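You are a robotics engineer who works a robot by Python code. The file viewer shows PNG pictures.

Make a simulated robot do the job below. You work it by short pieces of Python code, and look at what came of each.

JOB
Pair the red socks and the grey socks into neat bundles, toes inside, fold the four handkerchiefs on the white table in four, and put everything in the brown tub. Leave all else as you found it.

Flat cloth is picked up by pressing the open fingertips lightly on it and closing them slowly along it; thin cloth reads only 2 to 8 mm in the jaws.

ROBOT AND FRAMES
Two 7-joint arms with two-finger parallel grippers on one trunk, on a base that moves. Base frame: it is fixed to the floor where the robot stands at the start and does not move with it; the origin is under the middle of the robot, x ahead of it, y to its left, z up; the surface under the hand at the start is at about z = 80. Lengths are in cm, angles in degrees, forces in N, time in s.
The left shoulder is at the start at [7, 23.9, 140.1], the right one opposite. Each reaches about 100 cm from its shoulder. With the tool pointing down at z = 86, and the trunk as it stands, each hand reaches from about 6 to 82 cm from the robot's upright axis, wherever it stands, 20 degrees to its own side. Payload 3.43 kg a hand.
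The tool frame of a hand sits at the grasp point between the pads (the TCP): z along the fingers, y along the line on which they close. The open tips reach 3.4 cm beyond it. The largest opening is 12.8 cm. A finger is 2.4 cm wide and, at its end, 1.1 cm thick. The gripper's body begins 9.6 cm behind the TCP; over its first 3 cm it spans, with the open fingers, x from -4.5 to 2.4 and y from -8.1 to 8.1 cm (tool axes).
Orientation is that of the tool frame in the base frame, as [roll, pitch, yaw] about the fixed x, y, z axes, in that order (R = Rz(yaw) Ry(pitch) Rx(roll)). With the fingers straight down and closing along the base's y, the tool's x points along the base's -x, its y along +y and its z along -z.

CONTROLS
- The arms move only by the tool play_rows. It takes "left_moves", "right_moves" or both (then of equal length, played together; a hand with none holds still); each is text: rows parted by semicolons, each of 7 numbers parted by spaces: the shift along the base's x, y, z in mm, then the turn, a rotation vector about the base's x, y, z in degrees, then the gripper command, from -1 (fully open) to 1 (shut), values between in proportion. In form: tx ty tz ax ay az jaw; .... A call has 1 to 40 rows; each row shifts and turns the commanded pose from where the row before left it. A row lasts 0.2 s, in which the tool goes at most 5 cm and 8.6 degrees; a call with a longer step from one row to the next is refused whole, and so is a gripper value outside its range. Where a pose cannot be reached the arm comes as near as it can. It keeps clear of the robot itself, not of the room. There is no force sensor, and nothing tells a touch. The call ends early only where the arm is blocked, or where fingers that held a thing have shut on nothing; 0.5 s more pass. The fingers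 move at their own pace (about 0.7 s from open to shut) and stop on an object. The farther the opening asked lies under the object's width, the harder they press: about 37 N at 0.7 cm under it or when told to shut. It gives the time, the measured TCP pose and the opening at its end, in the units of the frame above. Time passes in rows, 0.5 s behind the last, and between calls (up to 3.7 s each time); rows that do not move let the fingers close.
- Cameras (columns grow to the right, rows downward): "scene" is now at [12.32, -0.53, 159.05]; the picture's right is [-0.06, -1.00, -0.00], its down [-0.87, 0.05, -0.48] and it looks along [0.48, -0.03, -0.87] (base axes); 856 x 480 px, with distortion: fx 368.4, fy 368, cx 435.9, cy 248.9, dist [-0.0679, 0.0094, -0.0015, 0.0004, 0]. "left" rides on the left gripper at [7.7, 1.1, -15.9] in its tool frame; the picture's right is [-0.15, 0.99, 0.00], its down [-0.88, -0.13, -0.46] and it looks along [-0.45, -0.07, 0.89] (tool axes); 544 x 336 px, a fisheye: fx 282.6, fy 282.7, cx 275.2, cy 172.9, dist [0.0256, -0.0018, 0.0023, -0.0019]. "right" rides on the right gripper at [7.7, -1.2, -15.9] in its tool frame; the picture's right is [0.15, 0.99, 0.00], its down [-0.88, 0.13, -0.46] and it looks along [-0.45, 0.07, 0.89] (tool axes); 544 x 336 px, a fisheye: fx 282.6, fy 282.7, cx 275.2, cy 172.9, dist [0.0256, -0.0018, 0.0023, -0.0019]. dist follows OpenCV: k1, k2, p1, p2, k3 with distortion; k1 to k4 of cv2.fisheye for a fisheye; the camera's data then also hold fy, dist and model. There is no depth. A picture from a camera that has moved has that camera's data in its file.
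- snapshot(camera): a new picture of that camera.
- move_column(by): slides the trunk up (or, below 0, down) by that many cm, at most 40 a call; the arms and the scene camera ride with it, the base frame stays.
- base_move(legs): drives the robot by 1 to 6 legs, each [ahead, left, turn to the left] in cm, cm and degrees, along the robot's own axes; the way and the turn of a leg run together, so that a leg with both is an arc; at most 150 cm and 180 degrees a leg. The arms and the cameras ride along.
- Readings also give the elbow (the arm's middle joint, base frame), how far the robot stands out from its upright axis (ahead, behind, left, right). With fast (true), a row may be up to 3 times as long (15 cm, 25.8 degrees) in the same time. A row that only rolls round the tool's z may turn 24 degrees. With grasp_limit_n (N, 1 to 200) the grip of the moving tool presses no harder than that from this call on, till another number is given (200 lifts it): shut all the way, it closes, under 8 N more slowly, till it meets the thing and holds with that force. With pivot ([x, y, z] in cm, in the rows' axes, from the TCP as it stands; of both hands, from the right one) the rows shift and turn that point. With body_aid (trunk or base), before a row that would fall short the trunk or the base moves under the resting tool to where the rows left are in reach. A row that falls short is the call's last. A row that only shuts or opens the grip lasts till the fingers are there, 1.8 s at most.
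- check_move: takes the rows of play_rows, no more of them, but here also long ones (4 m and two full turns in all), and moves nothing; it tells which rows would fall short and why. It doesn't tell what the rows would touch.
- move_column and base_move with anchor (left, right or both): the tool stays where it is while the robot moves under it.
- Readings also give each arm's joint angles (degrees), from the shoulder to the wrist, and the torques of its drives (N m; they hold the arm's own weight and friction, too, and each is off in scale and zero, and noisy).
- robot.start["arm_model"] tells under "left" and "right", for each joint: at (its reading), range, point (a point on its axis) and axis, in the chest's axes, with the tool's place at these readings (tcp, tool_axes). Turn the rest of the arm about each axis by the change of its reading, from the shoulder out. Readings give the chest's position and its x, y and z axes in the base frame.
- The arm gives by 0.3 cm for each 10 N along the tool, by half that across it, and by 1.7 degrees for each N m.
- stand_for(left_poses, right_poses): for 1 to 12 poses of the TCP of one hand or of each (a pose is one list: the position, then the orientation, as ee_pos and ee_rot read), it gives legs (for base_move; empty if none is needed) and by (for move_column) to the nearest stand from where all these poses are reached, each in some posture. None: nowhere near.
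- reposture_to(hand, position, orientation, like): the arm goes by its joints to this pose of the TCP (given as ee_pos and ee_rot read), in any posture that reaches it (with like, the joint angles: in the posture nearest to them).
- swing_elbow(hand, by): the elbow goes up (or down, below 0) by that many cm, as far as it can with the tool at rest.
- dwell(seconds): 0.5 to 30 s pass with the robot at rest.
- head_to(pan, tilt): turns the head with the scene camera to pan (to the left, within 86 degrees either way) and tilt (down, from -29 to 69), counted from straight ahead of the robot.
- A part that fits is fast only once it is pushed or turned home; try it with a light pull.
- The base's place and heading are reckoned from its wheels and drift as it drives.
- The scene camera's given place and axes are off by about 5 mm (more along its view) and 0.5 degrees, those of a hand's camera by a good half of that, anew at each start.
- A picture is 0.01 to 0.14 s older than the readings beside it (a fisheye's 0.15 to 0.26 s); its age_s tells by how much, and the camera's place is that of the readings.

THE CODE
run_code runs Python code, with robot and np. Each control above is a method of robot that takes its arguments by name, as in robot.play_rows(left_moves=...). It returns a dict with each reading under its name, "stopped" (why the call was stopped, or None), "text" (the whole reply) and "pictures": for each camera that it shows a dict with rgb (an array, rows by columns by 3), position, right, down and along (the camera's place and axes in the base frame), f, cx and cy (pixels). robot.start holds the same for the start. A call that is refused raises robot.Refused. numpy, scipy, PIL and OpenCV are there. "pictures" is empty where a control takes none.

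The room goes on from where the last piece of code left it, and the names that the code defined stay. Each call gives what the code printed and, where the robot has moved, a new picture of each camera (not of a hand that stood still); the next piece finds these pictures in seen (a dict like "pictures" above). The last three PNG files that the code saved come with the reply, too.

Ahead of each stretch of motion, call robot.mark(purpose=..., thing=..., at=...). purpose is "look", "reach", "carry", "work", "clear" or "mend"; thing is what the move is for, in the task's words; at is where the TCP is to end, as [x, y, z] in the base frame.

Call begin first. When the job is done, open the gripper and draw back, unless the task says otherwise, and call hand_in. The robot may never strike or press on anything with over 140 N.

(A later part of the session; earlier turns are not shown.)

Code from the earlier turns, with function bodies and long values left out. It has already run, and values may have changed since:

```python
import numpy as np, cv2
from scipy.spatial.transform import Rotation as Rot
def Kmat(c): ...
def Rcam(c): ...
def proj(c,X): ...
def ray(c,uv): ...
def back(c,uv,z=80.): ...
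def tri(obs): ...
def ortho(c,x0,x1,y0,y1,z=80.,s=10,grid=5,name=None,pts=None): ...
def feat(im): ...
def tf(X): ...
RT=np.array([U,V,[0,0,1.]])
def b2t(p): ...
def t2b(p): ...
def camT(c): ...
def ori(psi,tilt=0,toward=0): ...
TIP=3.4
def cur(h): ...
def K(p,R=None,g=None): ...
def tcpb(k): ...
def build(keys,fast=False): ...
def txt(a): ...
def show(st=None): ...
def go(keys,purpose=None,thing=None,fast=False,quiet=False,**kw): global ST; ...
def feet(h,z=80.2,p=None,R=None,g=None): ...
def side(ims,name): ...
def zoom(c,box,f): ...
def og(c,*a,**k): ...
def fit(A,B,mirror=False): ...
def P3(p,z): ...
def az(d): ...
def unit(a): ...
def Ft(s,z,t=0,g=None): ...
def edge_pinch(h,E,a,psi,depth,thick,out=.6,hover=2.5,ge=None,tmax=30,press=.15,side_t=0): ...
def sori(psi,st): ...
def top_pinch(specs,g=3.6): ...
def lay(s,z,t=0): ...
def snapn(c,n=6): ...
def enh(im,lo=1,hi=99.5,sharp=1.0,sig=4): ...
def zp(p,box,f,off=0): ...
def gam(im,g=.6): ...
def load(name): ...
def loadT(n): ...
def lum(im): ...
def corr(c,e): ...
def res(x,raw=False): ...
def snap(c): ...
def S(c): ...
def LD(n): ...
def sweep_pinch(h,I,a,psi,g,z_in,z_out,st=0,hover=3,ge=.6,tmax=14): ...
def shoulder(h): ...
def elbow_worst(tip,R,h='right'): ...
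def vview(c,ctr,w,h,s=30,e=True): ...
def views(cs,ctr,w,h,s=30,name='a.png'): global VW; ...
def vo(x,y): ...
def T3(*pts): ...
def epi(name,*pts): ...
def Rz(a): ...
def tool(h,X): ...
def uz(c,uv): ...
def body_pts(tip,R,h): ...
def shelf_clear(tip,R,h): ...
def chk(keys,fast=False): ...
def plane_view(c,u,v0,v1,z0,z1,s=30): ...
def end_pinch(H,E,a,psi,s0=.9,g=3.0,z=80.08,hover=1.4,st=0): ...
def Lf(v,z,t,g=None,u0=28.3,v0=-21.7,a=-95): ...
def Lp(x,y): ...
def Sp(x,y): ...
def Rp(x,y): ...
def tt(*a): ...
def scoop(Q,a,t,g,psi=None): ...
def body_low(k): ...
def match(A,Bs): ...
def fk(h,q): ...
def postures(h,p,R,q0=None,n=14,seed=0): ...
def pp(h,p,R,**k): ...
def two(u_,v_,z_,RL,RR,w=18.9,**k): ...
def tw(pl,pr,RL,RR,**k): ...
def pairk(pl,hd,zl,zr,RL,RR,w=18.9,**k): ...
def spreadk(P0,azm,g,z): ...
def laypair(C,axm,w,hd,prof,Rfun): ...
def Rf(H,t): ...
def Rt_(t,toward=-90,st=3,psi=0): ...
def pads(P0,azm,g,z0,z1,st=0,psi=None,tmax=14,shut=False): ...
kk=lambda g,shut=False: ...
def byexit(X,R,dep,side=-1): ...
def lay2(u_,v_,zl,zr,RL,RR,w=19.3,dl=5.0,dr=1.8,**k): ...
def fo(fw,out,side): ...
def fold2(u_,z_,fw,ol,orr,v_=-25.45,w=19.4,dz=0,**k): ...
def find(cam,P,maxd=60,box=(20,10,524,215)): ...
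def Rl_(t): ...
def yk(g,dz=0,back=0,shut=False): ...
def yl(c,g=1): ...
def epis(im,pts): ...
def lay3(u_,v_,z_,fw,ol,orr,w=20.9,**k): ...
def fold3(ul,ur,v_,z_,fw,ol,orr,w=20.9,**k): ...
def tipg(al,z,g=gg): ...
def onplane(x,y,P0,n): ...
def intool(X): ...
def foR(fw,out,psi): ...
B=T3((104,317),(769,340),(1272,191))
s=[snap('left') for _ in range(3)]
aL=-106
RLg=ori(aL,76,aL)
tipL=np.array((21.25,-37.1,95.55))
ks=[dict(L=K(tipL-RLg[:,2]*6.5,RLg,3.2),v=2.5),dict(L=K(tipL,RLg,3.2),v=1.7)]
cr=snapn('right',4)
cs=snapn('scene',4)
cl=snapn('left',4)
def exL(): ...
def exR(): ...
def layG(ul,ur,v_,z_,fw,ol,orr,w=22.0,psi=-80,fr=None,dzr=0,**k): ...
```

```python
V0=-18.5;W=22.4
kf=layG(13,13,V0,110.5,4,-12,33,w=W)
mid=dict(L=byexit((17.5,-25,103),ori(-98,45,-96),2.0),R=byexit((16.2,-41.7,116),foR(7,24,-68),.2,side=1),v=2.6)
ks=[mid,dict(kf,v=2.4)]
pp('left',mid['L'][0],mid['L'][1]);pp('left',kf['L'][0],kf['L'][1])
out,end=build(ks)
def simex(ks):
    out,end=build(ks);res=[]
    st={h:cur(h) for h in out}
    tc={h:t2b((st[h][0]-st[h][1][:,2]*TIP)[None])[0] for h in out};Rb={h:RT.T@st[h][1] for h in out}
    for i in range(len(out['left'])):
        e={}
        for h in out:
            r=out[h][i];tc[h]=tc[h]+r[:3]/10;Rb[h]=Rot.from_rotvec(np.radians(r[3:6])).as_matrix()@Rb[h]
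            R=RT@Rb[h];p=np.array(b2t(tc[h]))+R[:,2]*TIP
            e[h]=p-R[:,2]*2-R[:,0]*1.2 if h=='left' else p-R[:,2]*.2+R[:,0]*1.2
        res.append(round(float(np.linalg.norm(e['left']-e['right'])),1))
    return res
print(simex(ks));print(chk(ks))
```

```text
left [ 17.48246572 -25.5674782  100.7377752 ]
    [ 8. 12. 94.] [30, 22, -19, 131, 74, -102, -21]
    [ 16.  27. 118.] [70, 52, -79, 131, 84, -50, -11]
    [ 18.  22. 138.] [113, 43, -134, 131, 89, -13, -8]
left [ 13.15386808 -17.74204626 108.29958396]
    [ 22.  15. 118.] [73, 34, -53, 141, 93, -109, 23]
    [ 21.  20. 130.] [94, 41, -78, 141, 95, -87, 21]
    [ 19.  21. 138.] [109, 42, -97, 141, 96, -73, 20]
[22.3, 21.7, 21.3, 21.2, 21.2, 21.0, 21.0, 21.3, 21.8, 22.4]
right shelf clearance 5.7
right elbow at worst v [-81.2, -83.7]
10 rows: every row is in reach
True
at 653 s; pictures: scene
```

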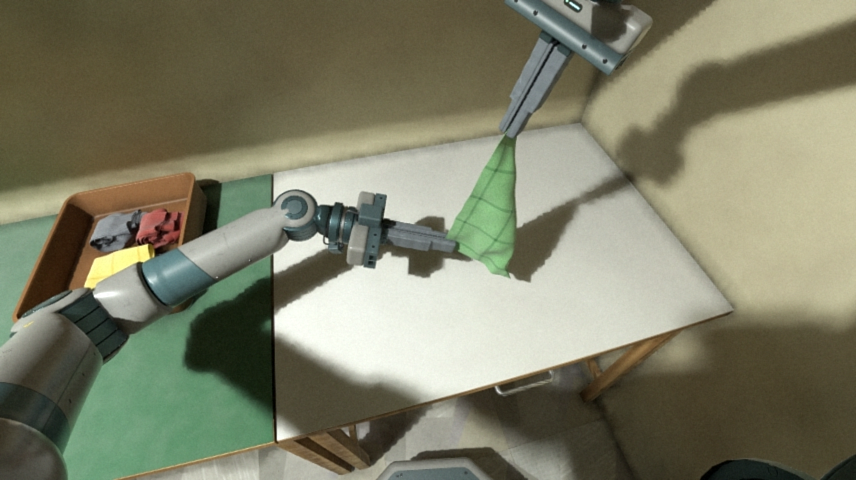

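```python
kf=layG(14,14,V0,111,4,-12,33,w=W)
mid=dict(L=byexit((18,-25.2,104.2),ori(-98,45,-96),2.0),R=byexit((16.6,-41.7,117.6),foR(7,24,-68),.2,side=1),v=2.2)
ks=[mid,dict(kf,v=2.0)]
print(simex(ks))
if chk(ks): go(ks,'work','green handkerchief',who='left')
ST=robot.dwell(seconds=1)
cr=snapn('right',4);cs=snapn('scene',4);cl=snapn('left',4)
views([cs],(14,-30,98),40,40,s=22,name='b.png')
```

```text
[22.5, 22.0, 21.6, 21.4, 21.3, 21.3, 21.3, 21.2, 21.0, 21.0, 21.4, 21.9, 22.4]
right shelf clearance 5.3
right elbow at worst v [-80.9, -83.3]
13 rows: every row is in reach
left err [ 0.01 -0.08  0.  ] 0.4
right err [-0.03  0.05  0.  ] 0.4
left tip [ 14.16 -17.82 108.8 ] fingers [ 0.07 -0.21 -0.98] open 0.16 elbow [ 20.  21. 133.] q [100, 42, -85, 140, 96, -82, 20] tq [20.2, -1.16, 7.08, -2.49]
right tip [ 14.24 -41.73 110.21] fingers [ 0.06  0.54 -0.84] open 0.16 elbow [ -9. -81. 143.] q [126, 50, -126, 126, 126, -44, 122] tq [18.93, -6.9, 7.63, -2.79]
t 656.1 chest z 127.05 stopped: None
at 658 s; pictures: scene, right, left, b.png
```

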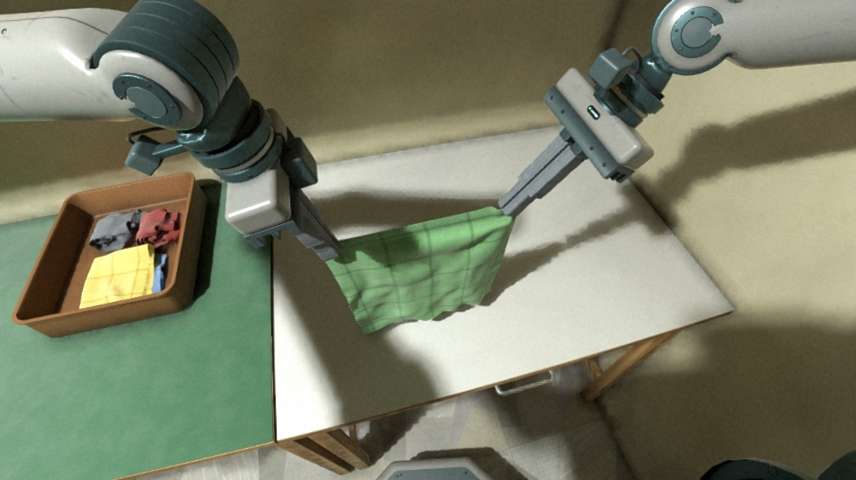

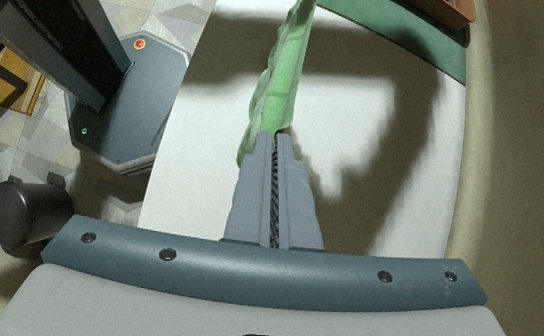

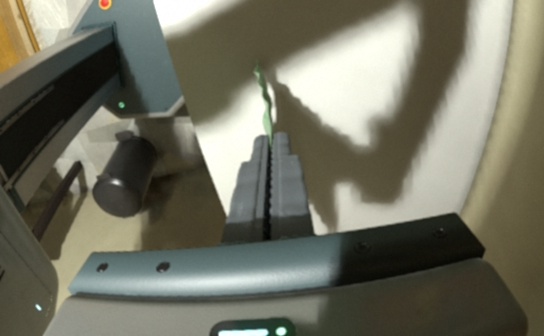

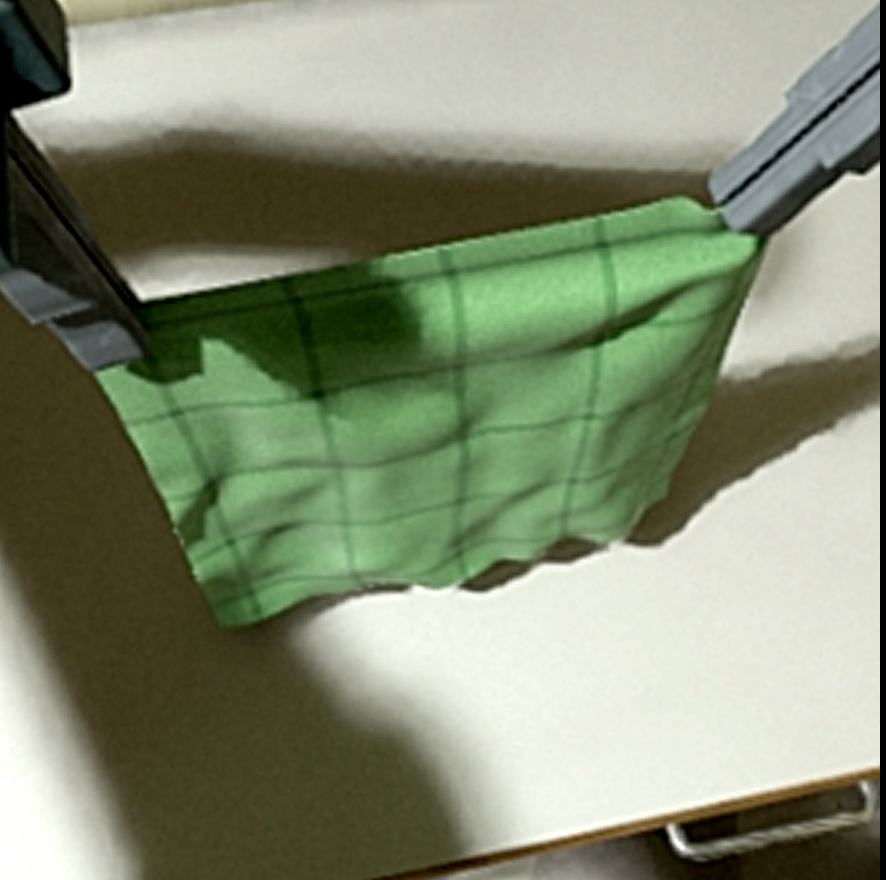

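```python
cr=snapn('right',8);cs=snapn('scene',10);cl=snapn('left',6)
import cv2
def vplane(c,u0,v0,v1,z0,z1,s=22):
    vs=np.arange(v0,v1,-1/s);zs=np.arange(z1,z0,-1/s)
    Vv,Zz=np.meshgrid(vs,zs);P=np.stack([np.full_like(Vv,u0),Vv,Zz],-1).reshape(-1,3)
    px=proj(c,P).reshape(Vv.shape+(2,)).astype(np.float32)
    im=cv2.remap(c['rgb'],px[...,0],px[...,1],cv2.INTER_CUBIC).copy()
    for v in range(int(v0//5*5),int(v1),-5):
        x=int((v0-v)*s);cv2.line(im,(x,0),(x,12),(255,0,0),1);cv2.putText(im,str(v),(x+2,24),0,.45,(255,0,0))
    for z in range(int(z1//5*5),int(z0),-5):
        y=int((z1-z)*s);cv2.line(im,(0,y),(12,y),(255,0,0),1);cv2.putText(im,str(z),(14,y+4),0,.45,(255,0,0))
    return im
side([vplane(cs,14,-12,-48,79,116),zoom(cr,(220,0,340,180),4.5),zoom(cl,(240,50,300,150),7)],'a.png')
```

```text
at 658 s; pictures: a.png
```

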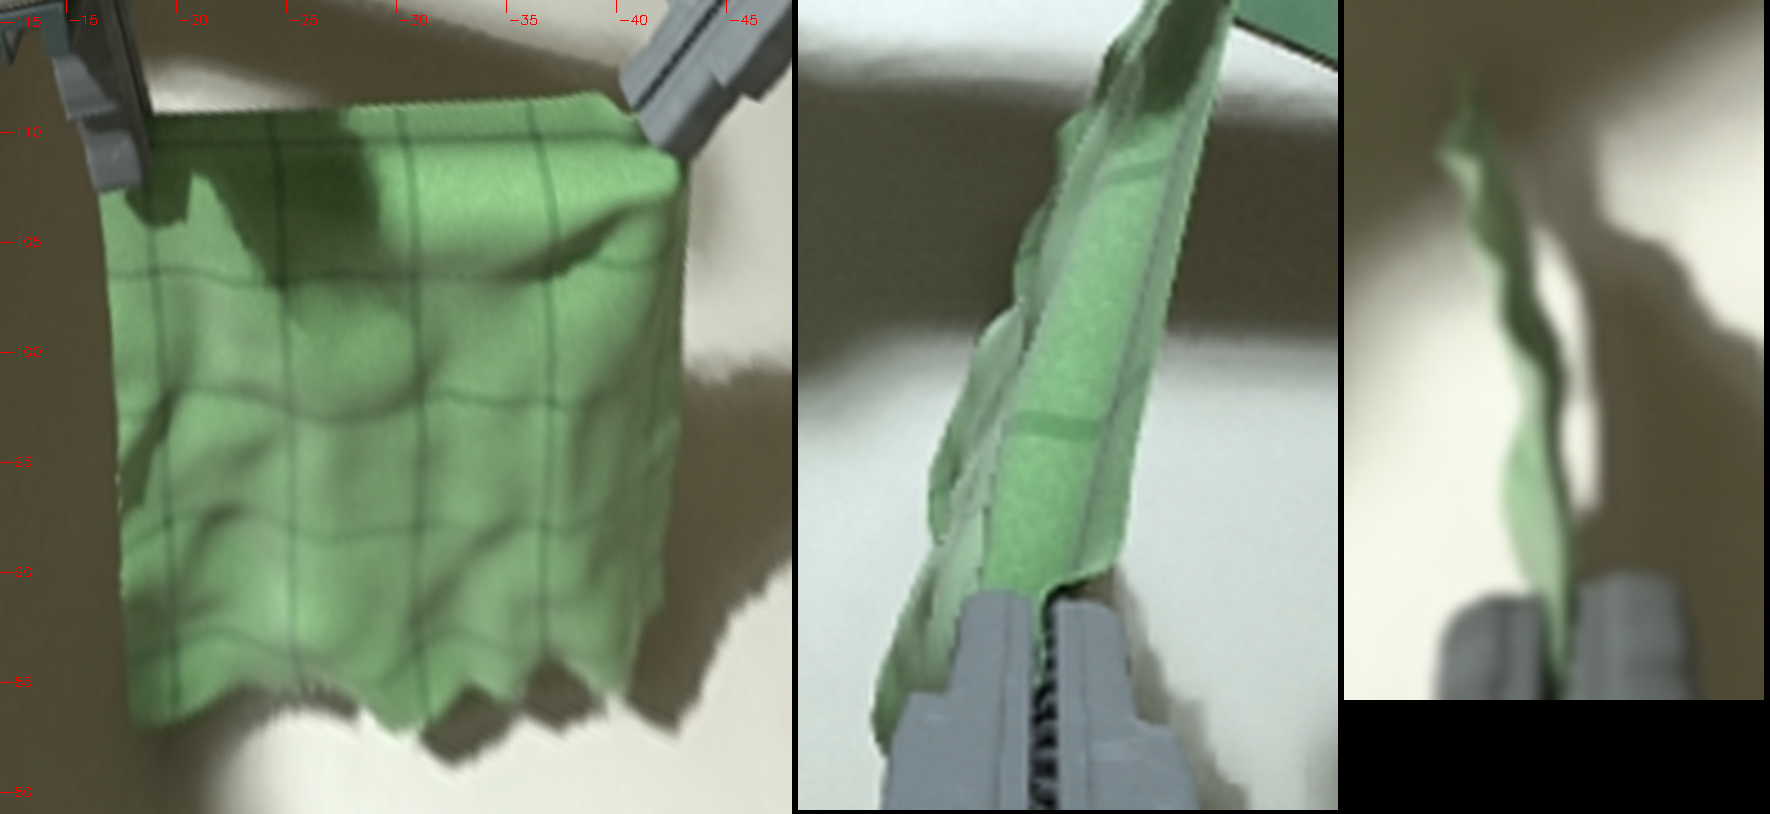

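```python
L_=[(14.2,108,3,-11,36,2),(18,104.6,3,-9,38,2.2),(27,96.3,7,-5,40,2.6),(35.5,88,11,-3,40,2.6),(41,85,14,-3,40,2.2),(45,84.4,16,-3,40,1.6)]
ks=[layG(u_,u_,V0,z_,fw,ol,orr,w=22.3,psi=-84,v=vv) for u_,z_,fw,ol,orr,vv in L_]
print(simex(ks),[round(body_low(k['R']),1) for k in ks])
if chk(ks): go(ks,'work','green handkerchief',who='left')
cr=snapn('right',4);cs=snapn('scene',6);cl=snapn('left',4)
side([og(cs,10,55,-50,-8,z=80.3,s=18),og(cl,10,55,-50,-8,z=80.3,s=18)],'a.png')
```

```text
[22.3, 22.3, 22.3, 22.3, 22.3, 22.3, 22.3, 22.3, 22.3, 22.3, 22.3, 22.3, 22.3, 22.3, 22.3, 22.3, 22.3, 22.3, 22.3, 22.3, 22.3] [np.float64(114.1), np.float64(110.3), np.float64(101.0), np.float64(92.1), np.float64(88.6), np.float64(87.7)]
right elbow at worst v [-83.7, -82.7, -79.3, -73.8, -69.3, -65.3]
21 rows: every row is in reach
left err [-0.01  0.05 -0.05] 0.4
right err [ 0.02  0.06 -0.07] 0.4
left tip [ 45.55 -17.35  82.37] fingers [ 0.27 -0.05 -0.96] open 0.16 elbow [ 23.  13. 119.] q [79, 31, -101, 85, 66, -65, -17] tq [27.0, 2.55, 7.92, 0.67]
right tip [ 45.4  -41.53  83.48] fingers [ 0.2   0.64 -0.74] open 0.16 elbow [  9. -66. 116.] q [76, 21, -103, 51, 136, -49, 72] tq [29.55, 0.6, 6.9, -1.53]
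t 663.1 chest z 127.12 stopped: None
at 663 s; pictures: scene, right, left, a.png
```

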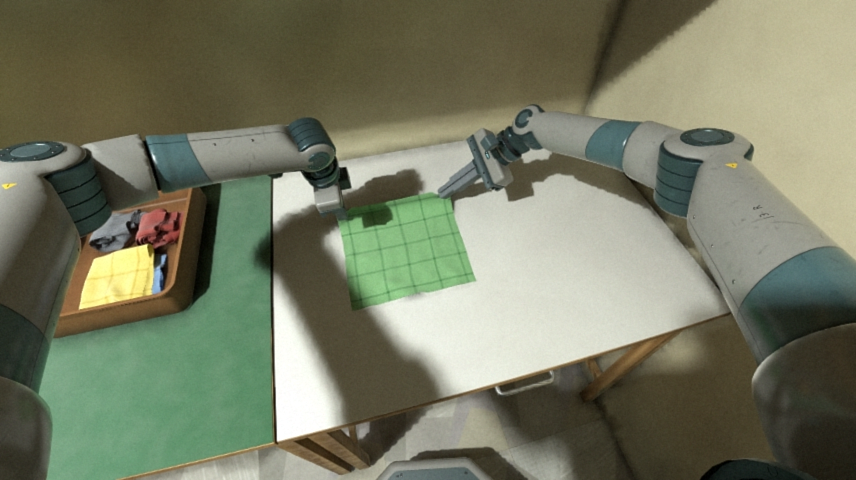

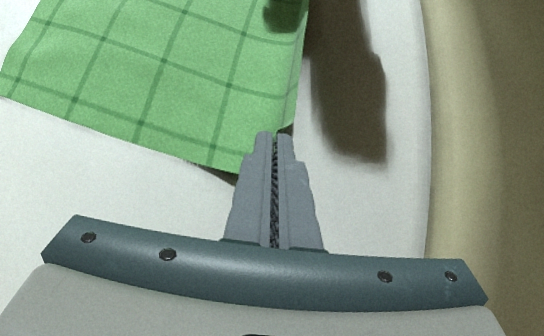

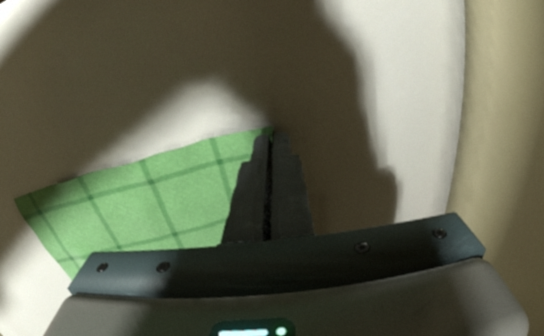

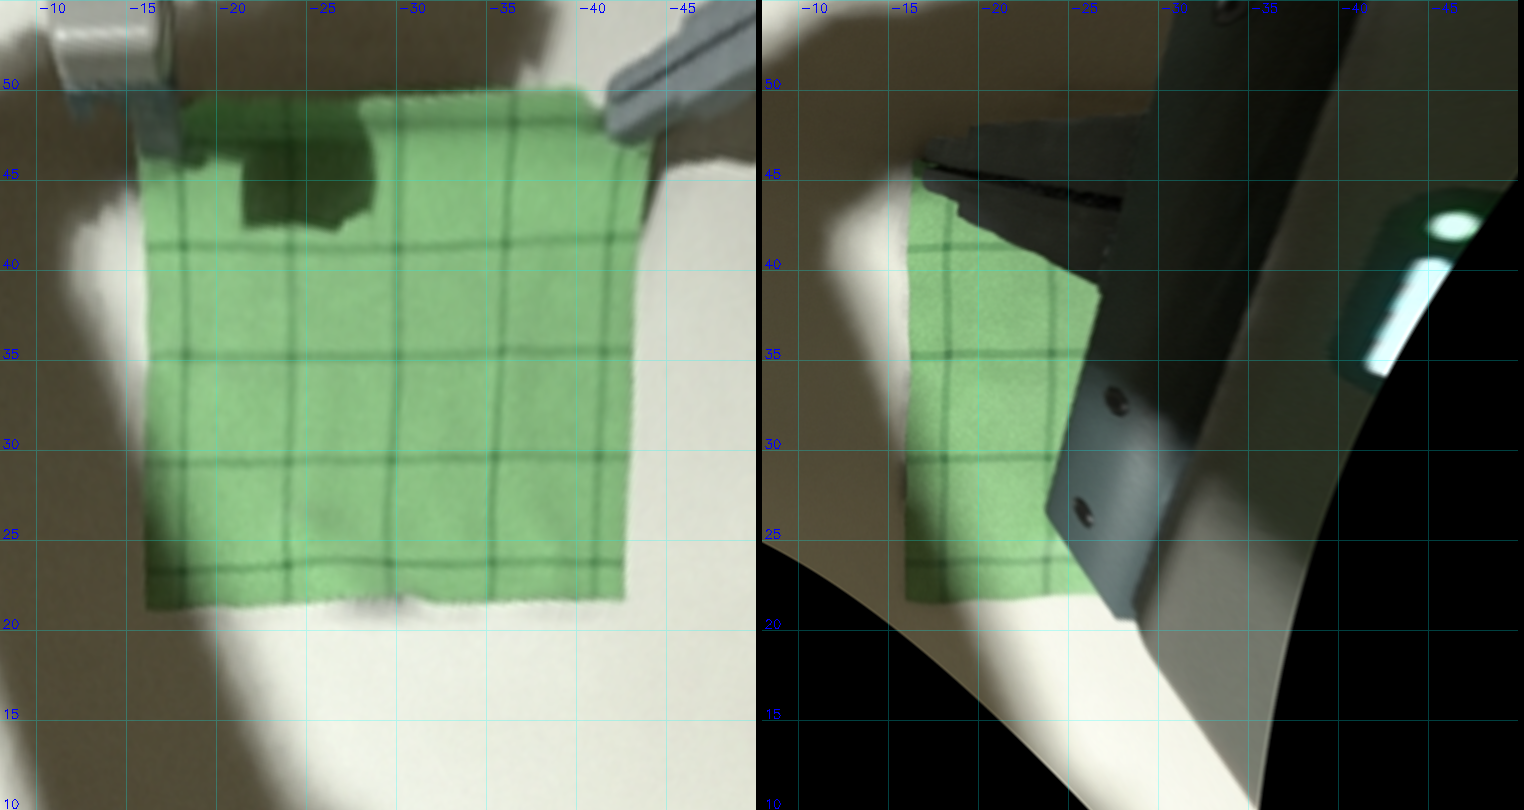

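```python
def tipsG(u_,z_,fw,orr,vl=-17.3,vr=-41.4,du=0,dz=0,psi=-82,fr=None,**k):
    return dict(L=K((u_,vl,z_),fo(fw,-3,'L')),R=K((u_+du,vr,z_+dz),foR(fw if fr is None else fr,orr,psi)),**k)
ks=[tipsG(43,87.2,14,39,-17.35,-41.45,dz=.4,v=2.2),tipsG(36.8,90,17,38,-17.3,-41.35,dz=.2,v=2.2),tipsG(30.4,87.6,28,36,-17.25,-41.3,du=.1,dz=.2,fr=27,v=2.2),
    tipsG(26.4,83.7,38,34,-17.2,-41.25,du=.15,dz=.3,fr=35,psi=-80,v=1.8),tipsG(24.2,81.8,42,33,-17.2,-41.25,du=.2,dz=.35,fr=38,psi=-80,v=1.2)]
print(simex(ks),[round(float(body_low(k['R'])),1) for k in ks],[round(float(body_low(k['L'])),1) for k in ks])
if chk(ks): go(ks,'work','green handkerchief',who='left')
cr=snapn('right',4);cs=snapn('scene',6);cl=snapn('left',4)
side([og(cs,12,42,-50,-8,z=80.4,s=18),og(cl,12,42,-30,-8,z=80.4,s=18),og(cr,12,42,-50,-22,z=80.4,s=18)],'a.png')
```

```text
[22.3, 22.2, 22.2, 22.2, 22.2, 22.2, 22.2, 22.2, 22.1, 22.1, 22.1, 22.1, 22.1, 22.1, 22.1, 22.1, 22.1, 22.1] [92.2, 94.5, 90.9, 86.0, 83.8] [97.7, 99.9, 95.1, 88.8, 85.9]
right elbow at worst v [-69.0, -75.0, -79.3, -80.7, -81.1]
18 rows: every row is in reach
left err [-0.04 -0.08  0.09] 0.3
right err [-0.1  -0.07  0.07] 0.3
left tip [ 24.16 -17.28  81.89] fingers [ 0.67 -0.05 -0.74] open 0.16 elbow [ 20.  13. 112.] q [68, 31, -116, 131, 14, -98, 32] tq [19.58, 1.99, 5.02, 3.79]
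right tip [ 24.3  -41.32  82.22] fingers [ 0.52  0.54 -0.66] open 0.16 elbow [  3. -76. 127.] q [94, 36, -146, 115, 146, 24, 55] tq [22.03, -0.61, 5.09, 0.72]
t 667.3 chest z 127.06 stopped: None
at 667 s; pictures: scene, right, left, a.png
```

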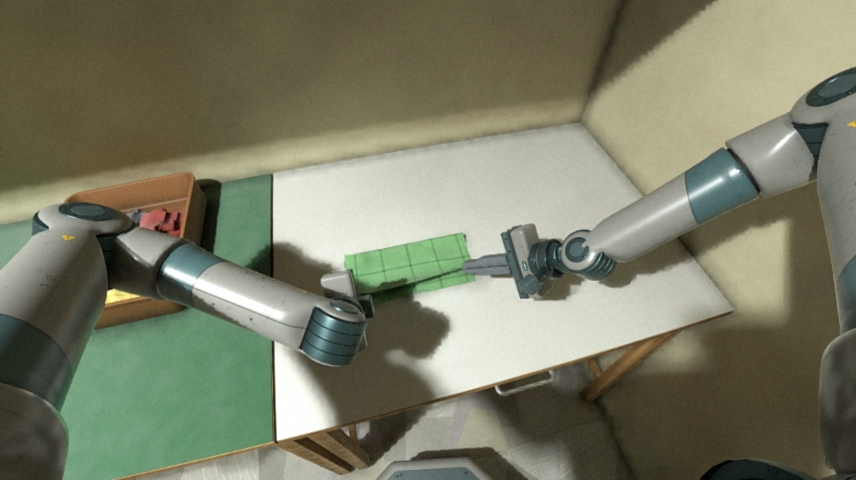

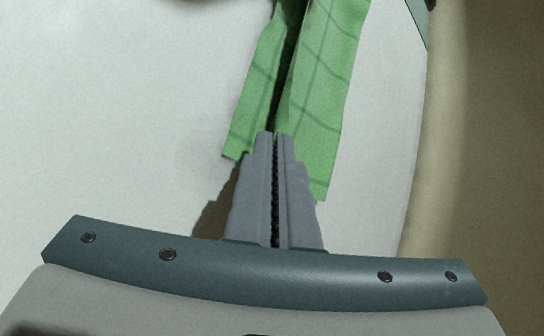

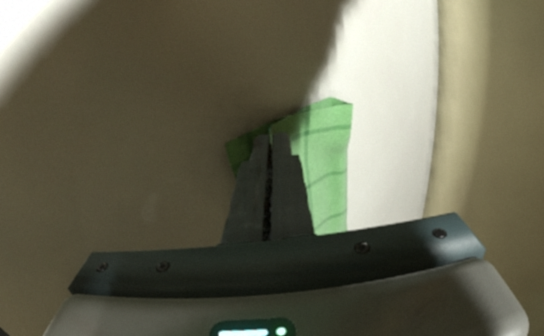

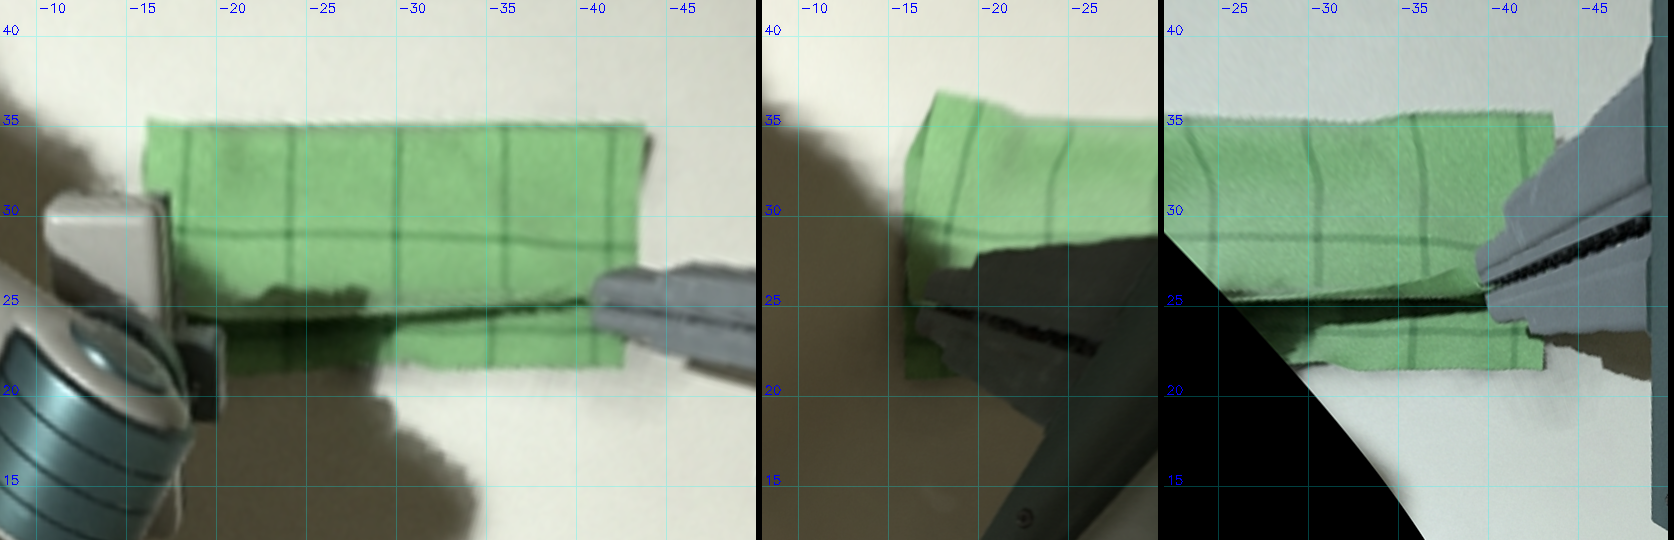

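```python
cr=snapn('right',8);cs=snapn('scene',10);cl=snapn('left',8)
views([cs,cr],(25,-37,81.5),18,16,s=45,name='a.png')
side([enh(zoom(cr,(210,0,370,210),4)),enh(gam(zoom(cl,(210,80,370,230),5),.6))],'b.png')
```

```text
at 667 s; pictures: a.png, b.png
```

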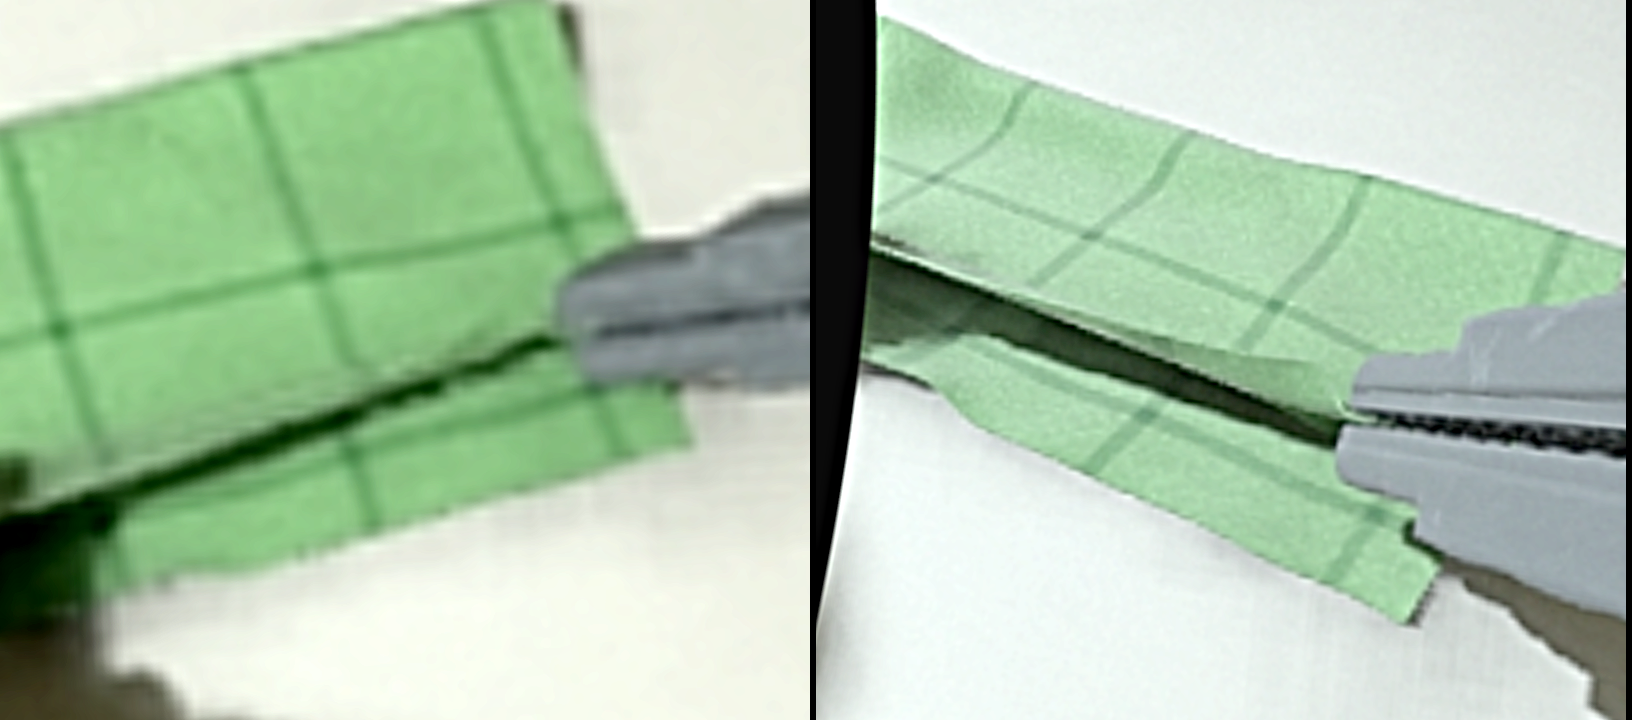

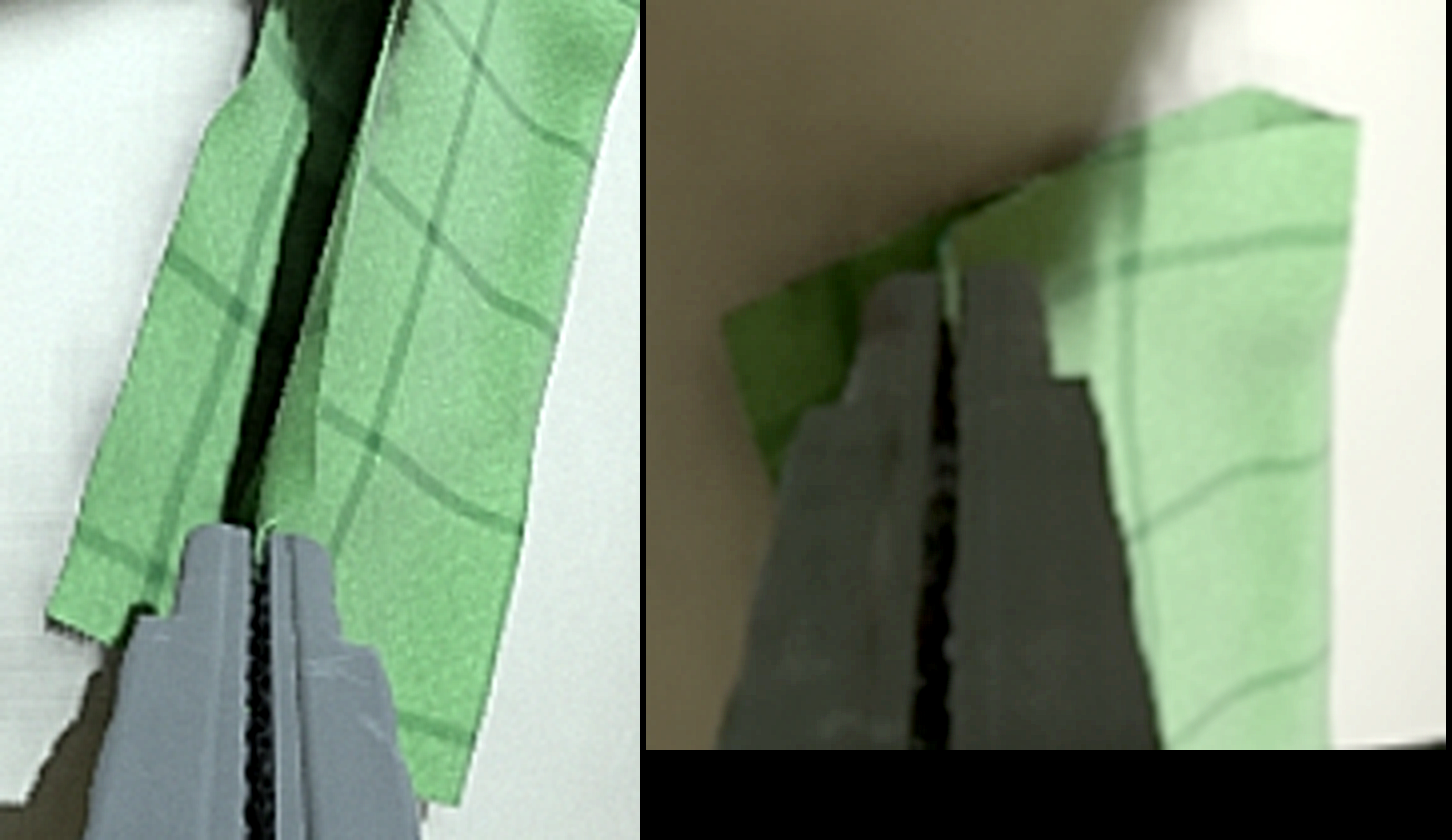

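```python
pl,Rl=cur('left');pr,Rr=cur('right')
ks=[dict(L=K(pl+[.3,0,.55],Rl,1.8),R=K(pr+[.2,0,.5],Rr,1.9),n=3),
    dict(L=K(pl+[-3,.5,1],Rl,1.8),R=K(pr+[-2.7,-2.2,.9],Rr,1.9),v=1.4),
    dict(L=K(pl+[-5.5,1.2,3.5],fo(38,-3,'L'),2.2),R=K(pr+[-4.8,-5,3.3],foR(35,33,-78),2.4),v=2),
    dict(L=K((22,-20,89),ori(-78,14,0),5),R=K((19,-52,93),foR(22,22,-62),4),v=3)]
if chk(ks): go(ks,'clear','green handkerchief',who='left')
cr=snapn('right',4);cs=snapn('scene',6);cl=snapn('left',4)
side([og(cs,12,42,-50,-8,z=80.4,s=18),og(cl,12,42,-30,-8,z=80.4,s=18),og(cr,12,42,-50,-22,z=80.4,s=18)],'a.png')
```

```text
right elbow at worst v [-81.2, -83.0, -84.8, -85.8]
13 rows: right hand would fall short: row 10, 11, 12, 13 (row 10: joint 3, 5 at its end (1 is at the shoulder); short by 1.2 cm and 3.0 degrees; another posture of the arm reaches the last pose; with body_aid the robot looks for a place from which the rows are in reach)
at 667 s; pictures: scene, a.png
```

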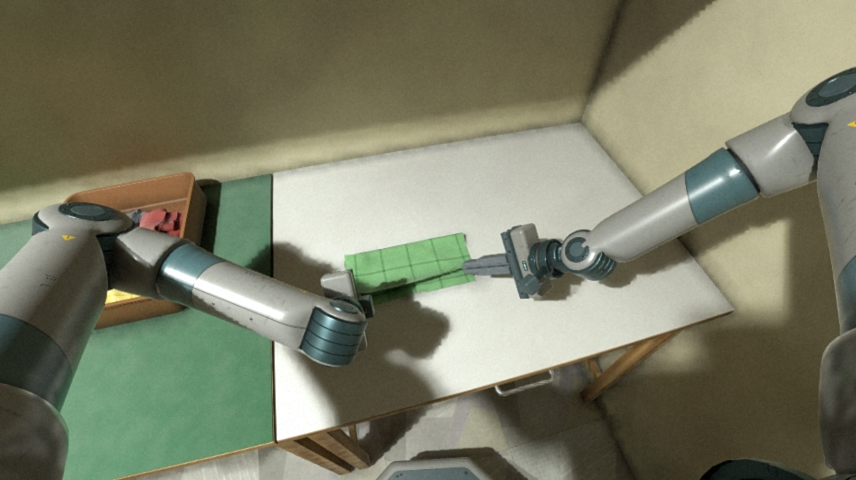

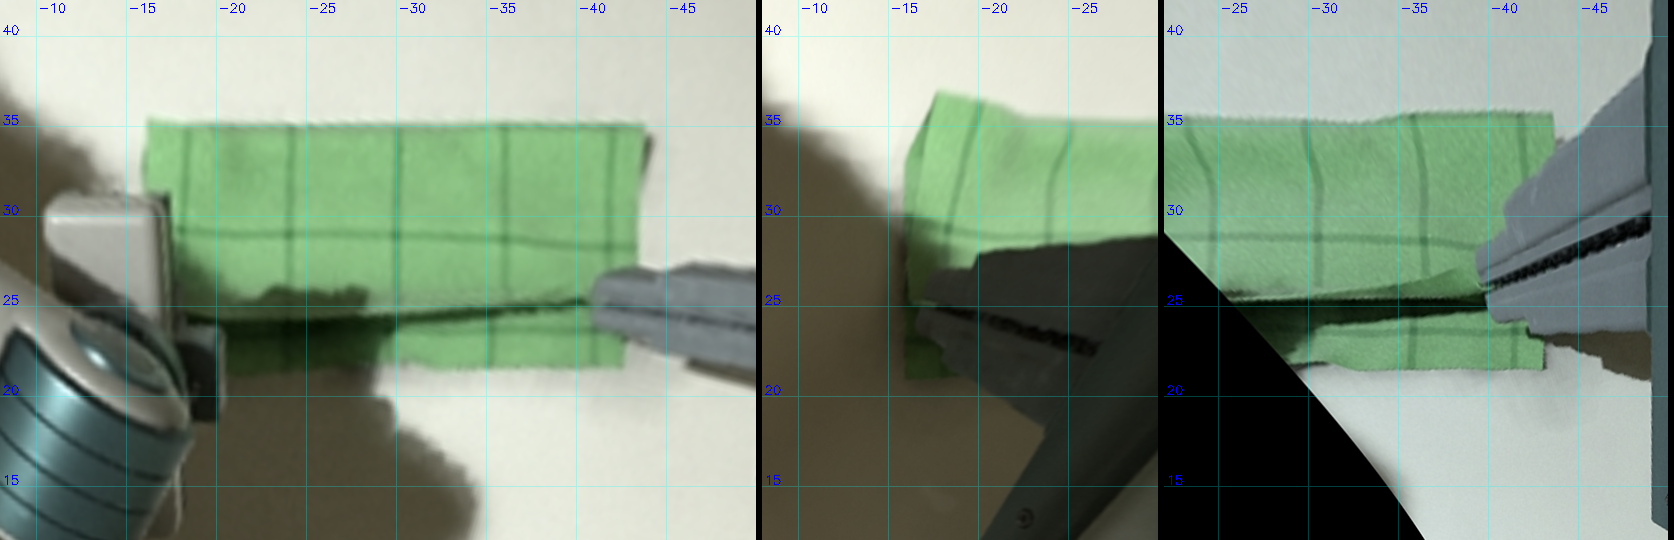

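```python
base=[dict(L=K(pl+[.3,0,.55],Rl,1.8),R=K(pr+[.2,0,.5],Rr,1.9),n=3),
    dict(L=K(pl+[-3,.5,1],Rl,1.8),R=K(pr+[-2.7,-2.2,.9],Rr,1.9),v=1.4),
    dict(L=K(pl+[-5.5,1.2,3.5],fo(38,-3,'L'),2.2),R=K(pr+[-4.5,-4.8,3.0],foR(40,33,-80),2.4),v=2)]
for P,R_ in[((21,-49,90),foR(46,33,-80)),((21,-50,90),foR(50,28,-80)),((22,-50,89),foR(42,33,-80))]:
    ks=base+[dict(L=K((22,-20,89),ori(-78,14,0),5),R=K(P,R_,4),v=3)]
    print(P,chk(ks))
```

```text
right elbow at worst v [-81.2, -83.0, -84.8, -86.2]
12 rows: every row is in reach
(21, -49, 90) True
right elbow at worst v [-81.2, -83.0, -84.8, -86.3]
12 rows: every row is in reach
(21, -50, 90) True
right elbow at worst v [-81.2, -83.0, -84.8, -86.0]
12 rows: every row is in reach
(22, -50, 89) True
at 667 s; pictures: scene
```

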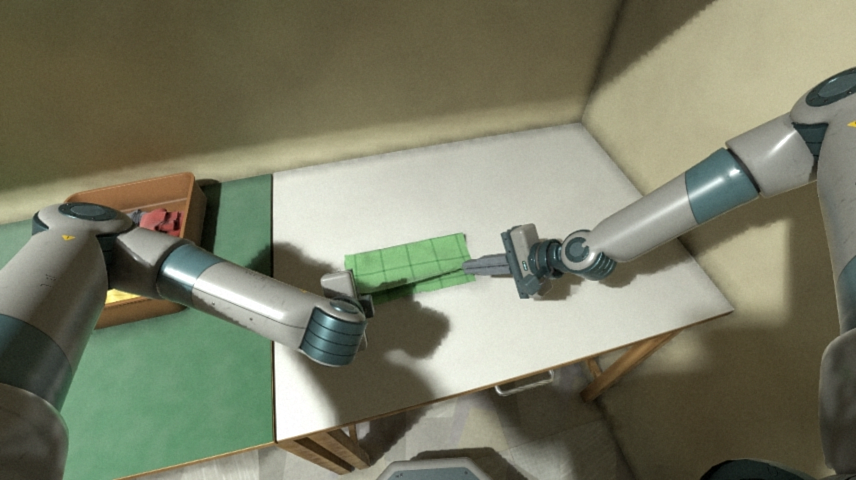

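```python
base[2]['R']=K(pr+[-4.3,-4.2,3.0],foR(42,30,-80),2.4)
ks=base+[dict(L=K((22,-20,89),ori(-78,14,0),5),R=K((21.5,-47.5,89),foR(48,25,-80),4),v=3)]
if chk(ks): go(ks,'clear','green handkerchief',who='left')
cr=snapn('right',4);cs=snapn('scene',6);cl=snapn('left',4)
side([og(cs,12,42,-50,-8,z=80.4,s=18),og(cl,12,42,-30,-8,z=80.4,s=18),og(cr,12,42,-50,-22,z=80.4,s=18)],'a.png')
```

```text
right elbow at worst v [-81.2, -83.0, -84.4, -85.1]
12 rows: every row is in reach
left err [ 0.04  0.08 -0.12] 0.4
right err [ 0.11  0.08 -0.03] 0.0
left tip [ 22.04 -19.92  88.88] fingers [ 0.25  0.   -0.97] open 4.99 elbow [ 22.  13. 117.] q [75, 31, -93, 127, 59, -94, 30] tq [22.14, 1.34, 8.47, 2.71]
right tip [ 21.61 -47.42  88.97] fingers [ 0.67  0.42 -0.61] open 4.03 elbow [ -5. -82. 129.] q [99, 48, -147, 129, 157, 36, 32] tq [18.13, -3.83, 5.89, 2.46]
t 671.3 chest z 127.11 stopped: None
at 671 s; pictures: scene, right, left, a.png
```

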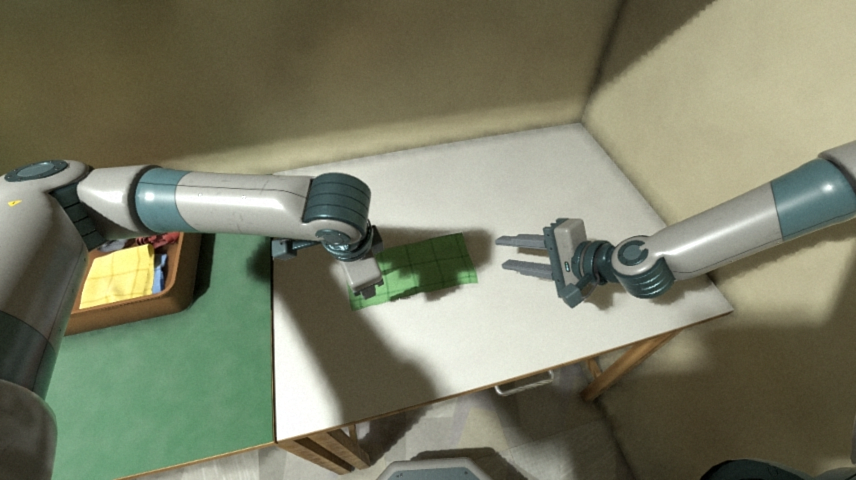

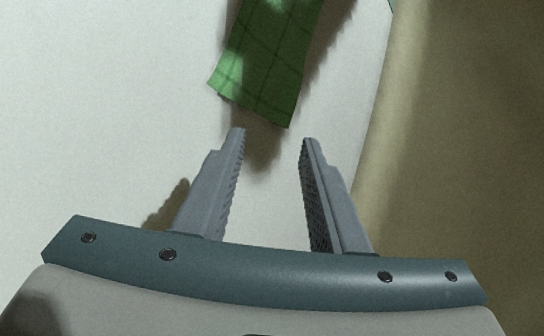

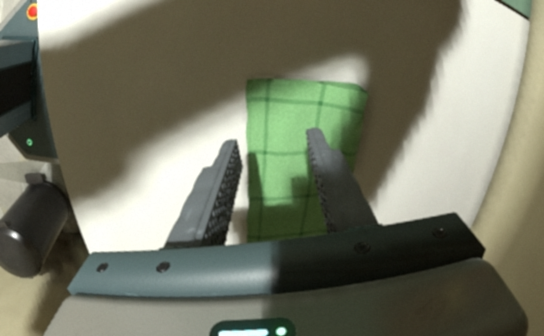

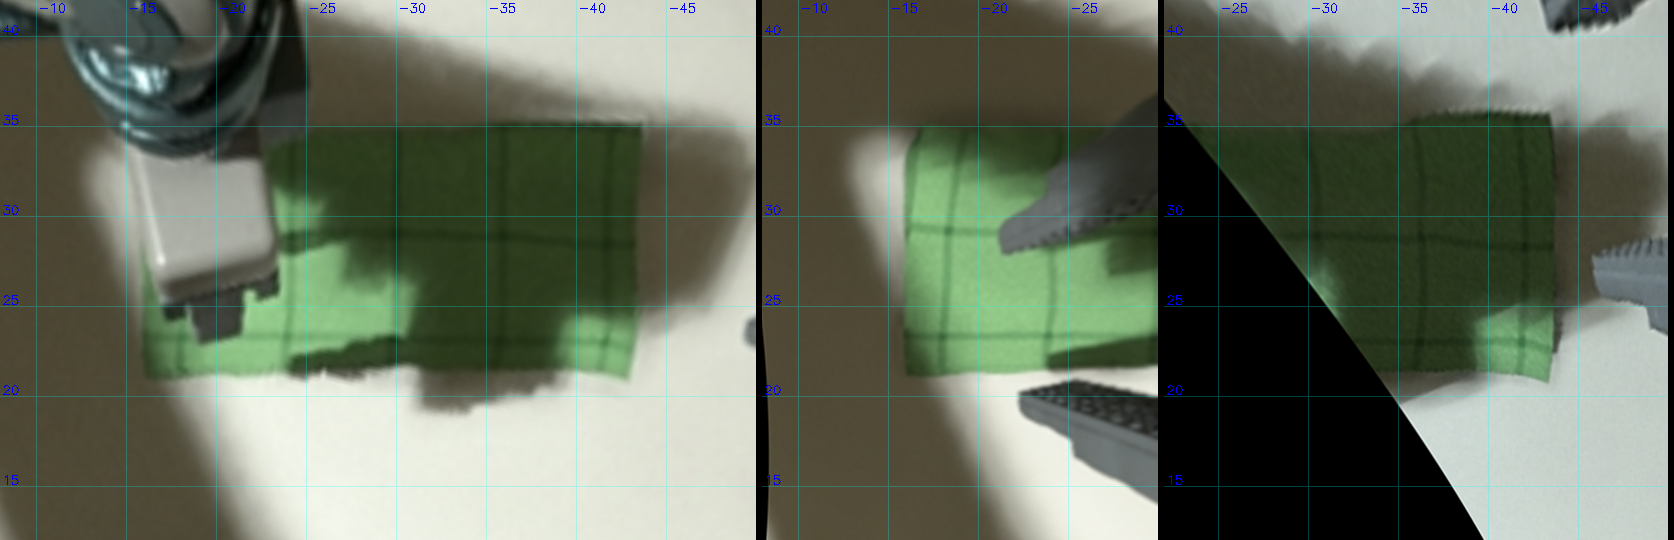

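```python
C=np.array([28.2,-29.8]);Rm=sori(-1,0)
ks=[dict(L=K((24.5,-25,87.8),ori(-46,8,10),6.4)),dict(L=K(P3(C,84.2),Rm,6.4))]+top_pinch({'L':(C,Rm,79.95)},6.4)
if chk(ks): go(ks,'reach','green handkerchief')
cl=snapn('left',6)
side([og(cl,15,42,-48,-12,z=80.4,s=26),zoom(cl,(180,30,340,170),5)],'a.png')
```

```text
26 rows: every row is in reach
left err [ 0.05 -0.03  0.18] 0.4
left tip [ 28.25 -29.83  80.13] fingers [ 0.  0. -1.] open 0.23 elbow [ 21.   3. 108.] q [62, 17, -81, 91, 64, -91, 82] tq [23.94, -0.99, 6.63, 2.96]
right tip [ 21.6  -47.45  88.98] fingers [ 0.67  0.42 -0.61] open 4.03 elbow [ -5. -82. 129.] q [99, 48, -147, 129, 157, 36, 32] tq [18.57, -3.06, 6.09, 2.47]
t 677.1 chest z 127.1 stopped: None
at 677 s; pictures: scene, left, a.png
```

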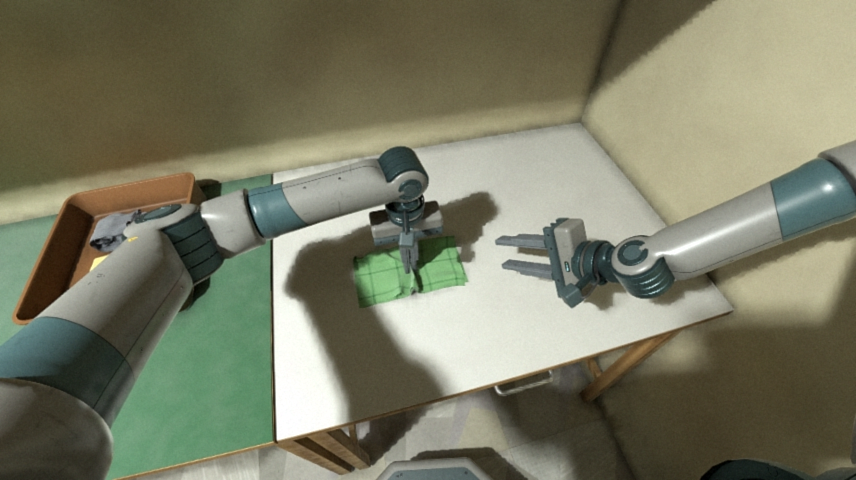

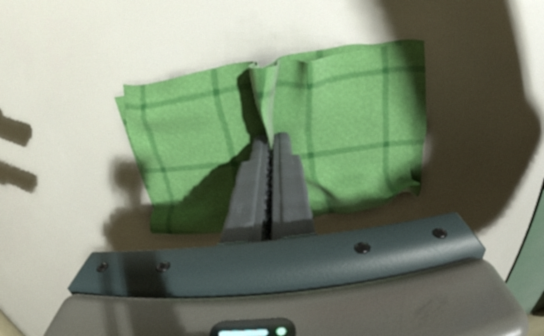

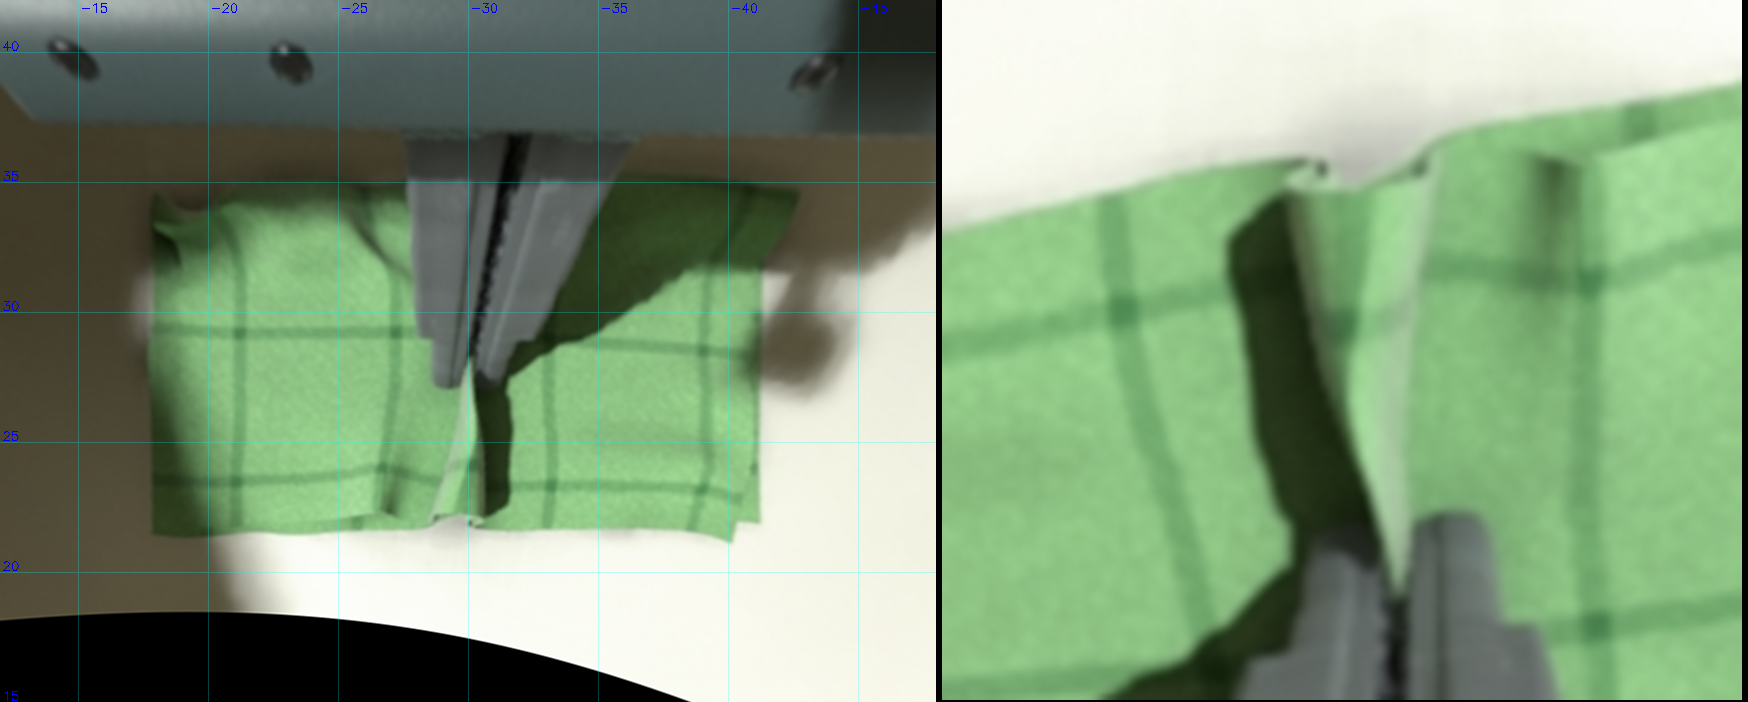

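```python
go([dict(L=K(P3(C,80.5)),n=1),dict(L=K(P3(C,85.5)),v=2.5)],'work','green handkerchief')
cs=snapn('scene',4);cr=snapn('right',4)
side([zoom(cs,(320,160,520,340),4),zoom(cr,(150,0,400,180),4)],'a.png')
```

```text
left err [-0.06  0.05 -0.2 ] 0.0
left tip [ 28.14 -29.75  85.3 ] fingers [ 0.  0. -1.] open 0.23 elbow [ 22.   4. 110.] q [66, 18, -78, 95, 67, -96, 84] tq [26.44, -1.42, 8.49, 3.27]
right tip [ 21.61 -47.47  88.96] fingers [ 0.67  0.42 -0.61] open 4.03 elbow [ -5. -82. 129.] q [99, 48, -147, 129, 157, 36, 32] tq [18.72, -3.59, 5.62, 2.42]
t 678.3 chest z 127.1 stopped: None
at 678 s; pictures: scene, left, a.png
```

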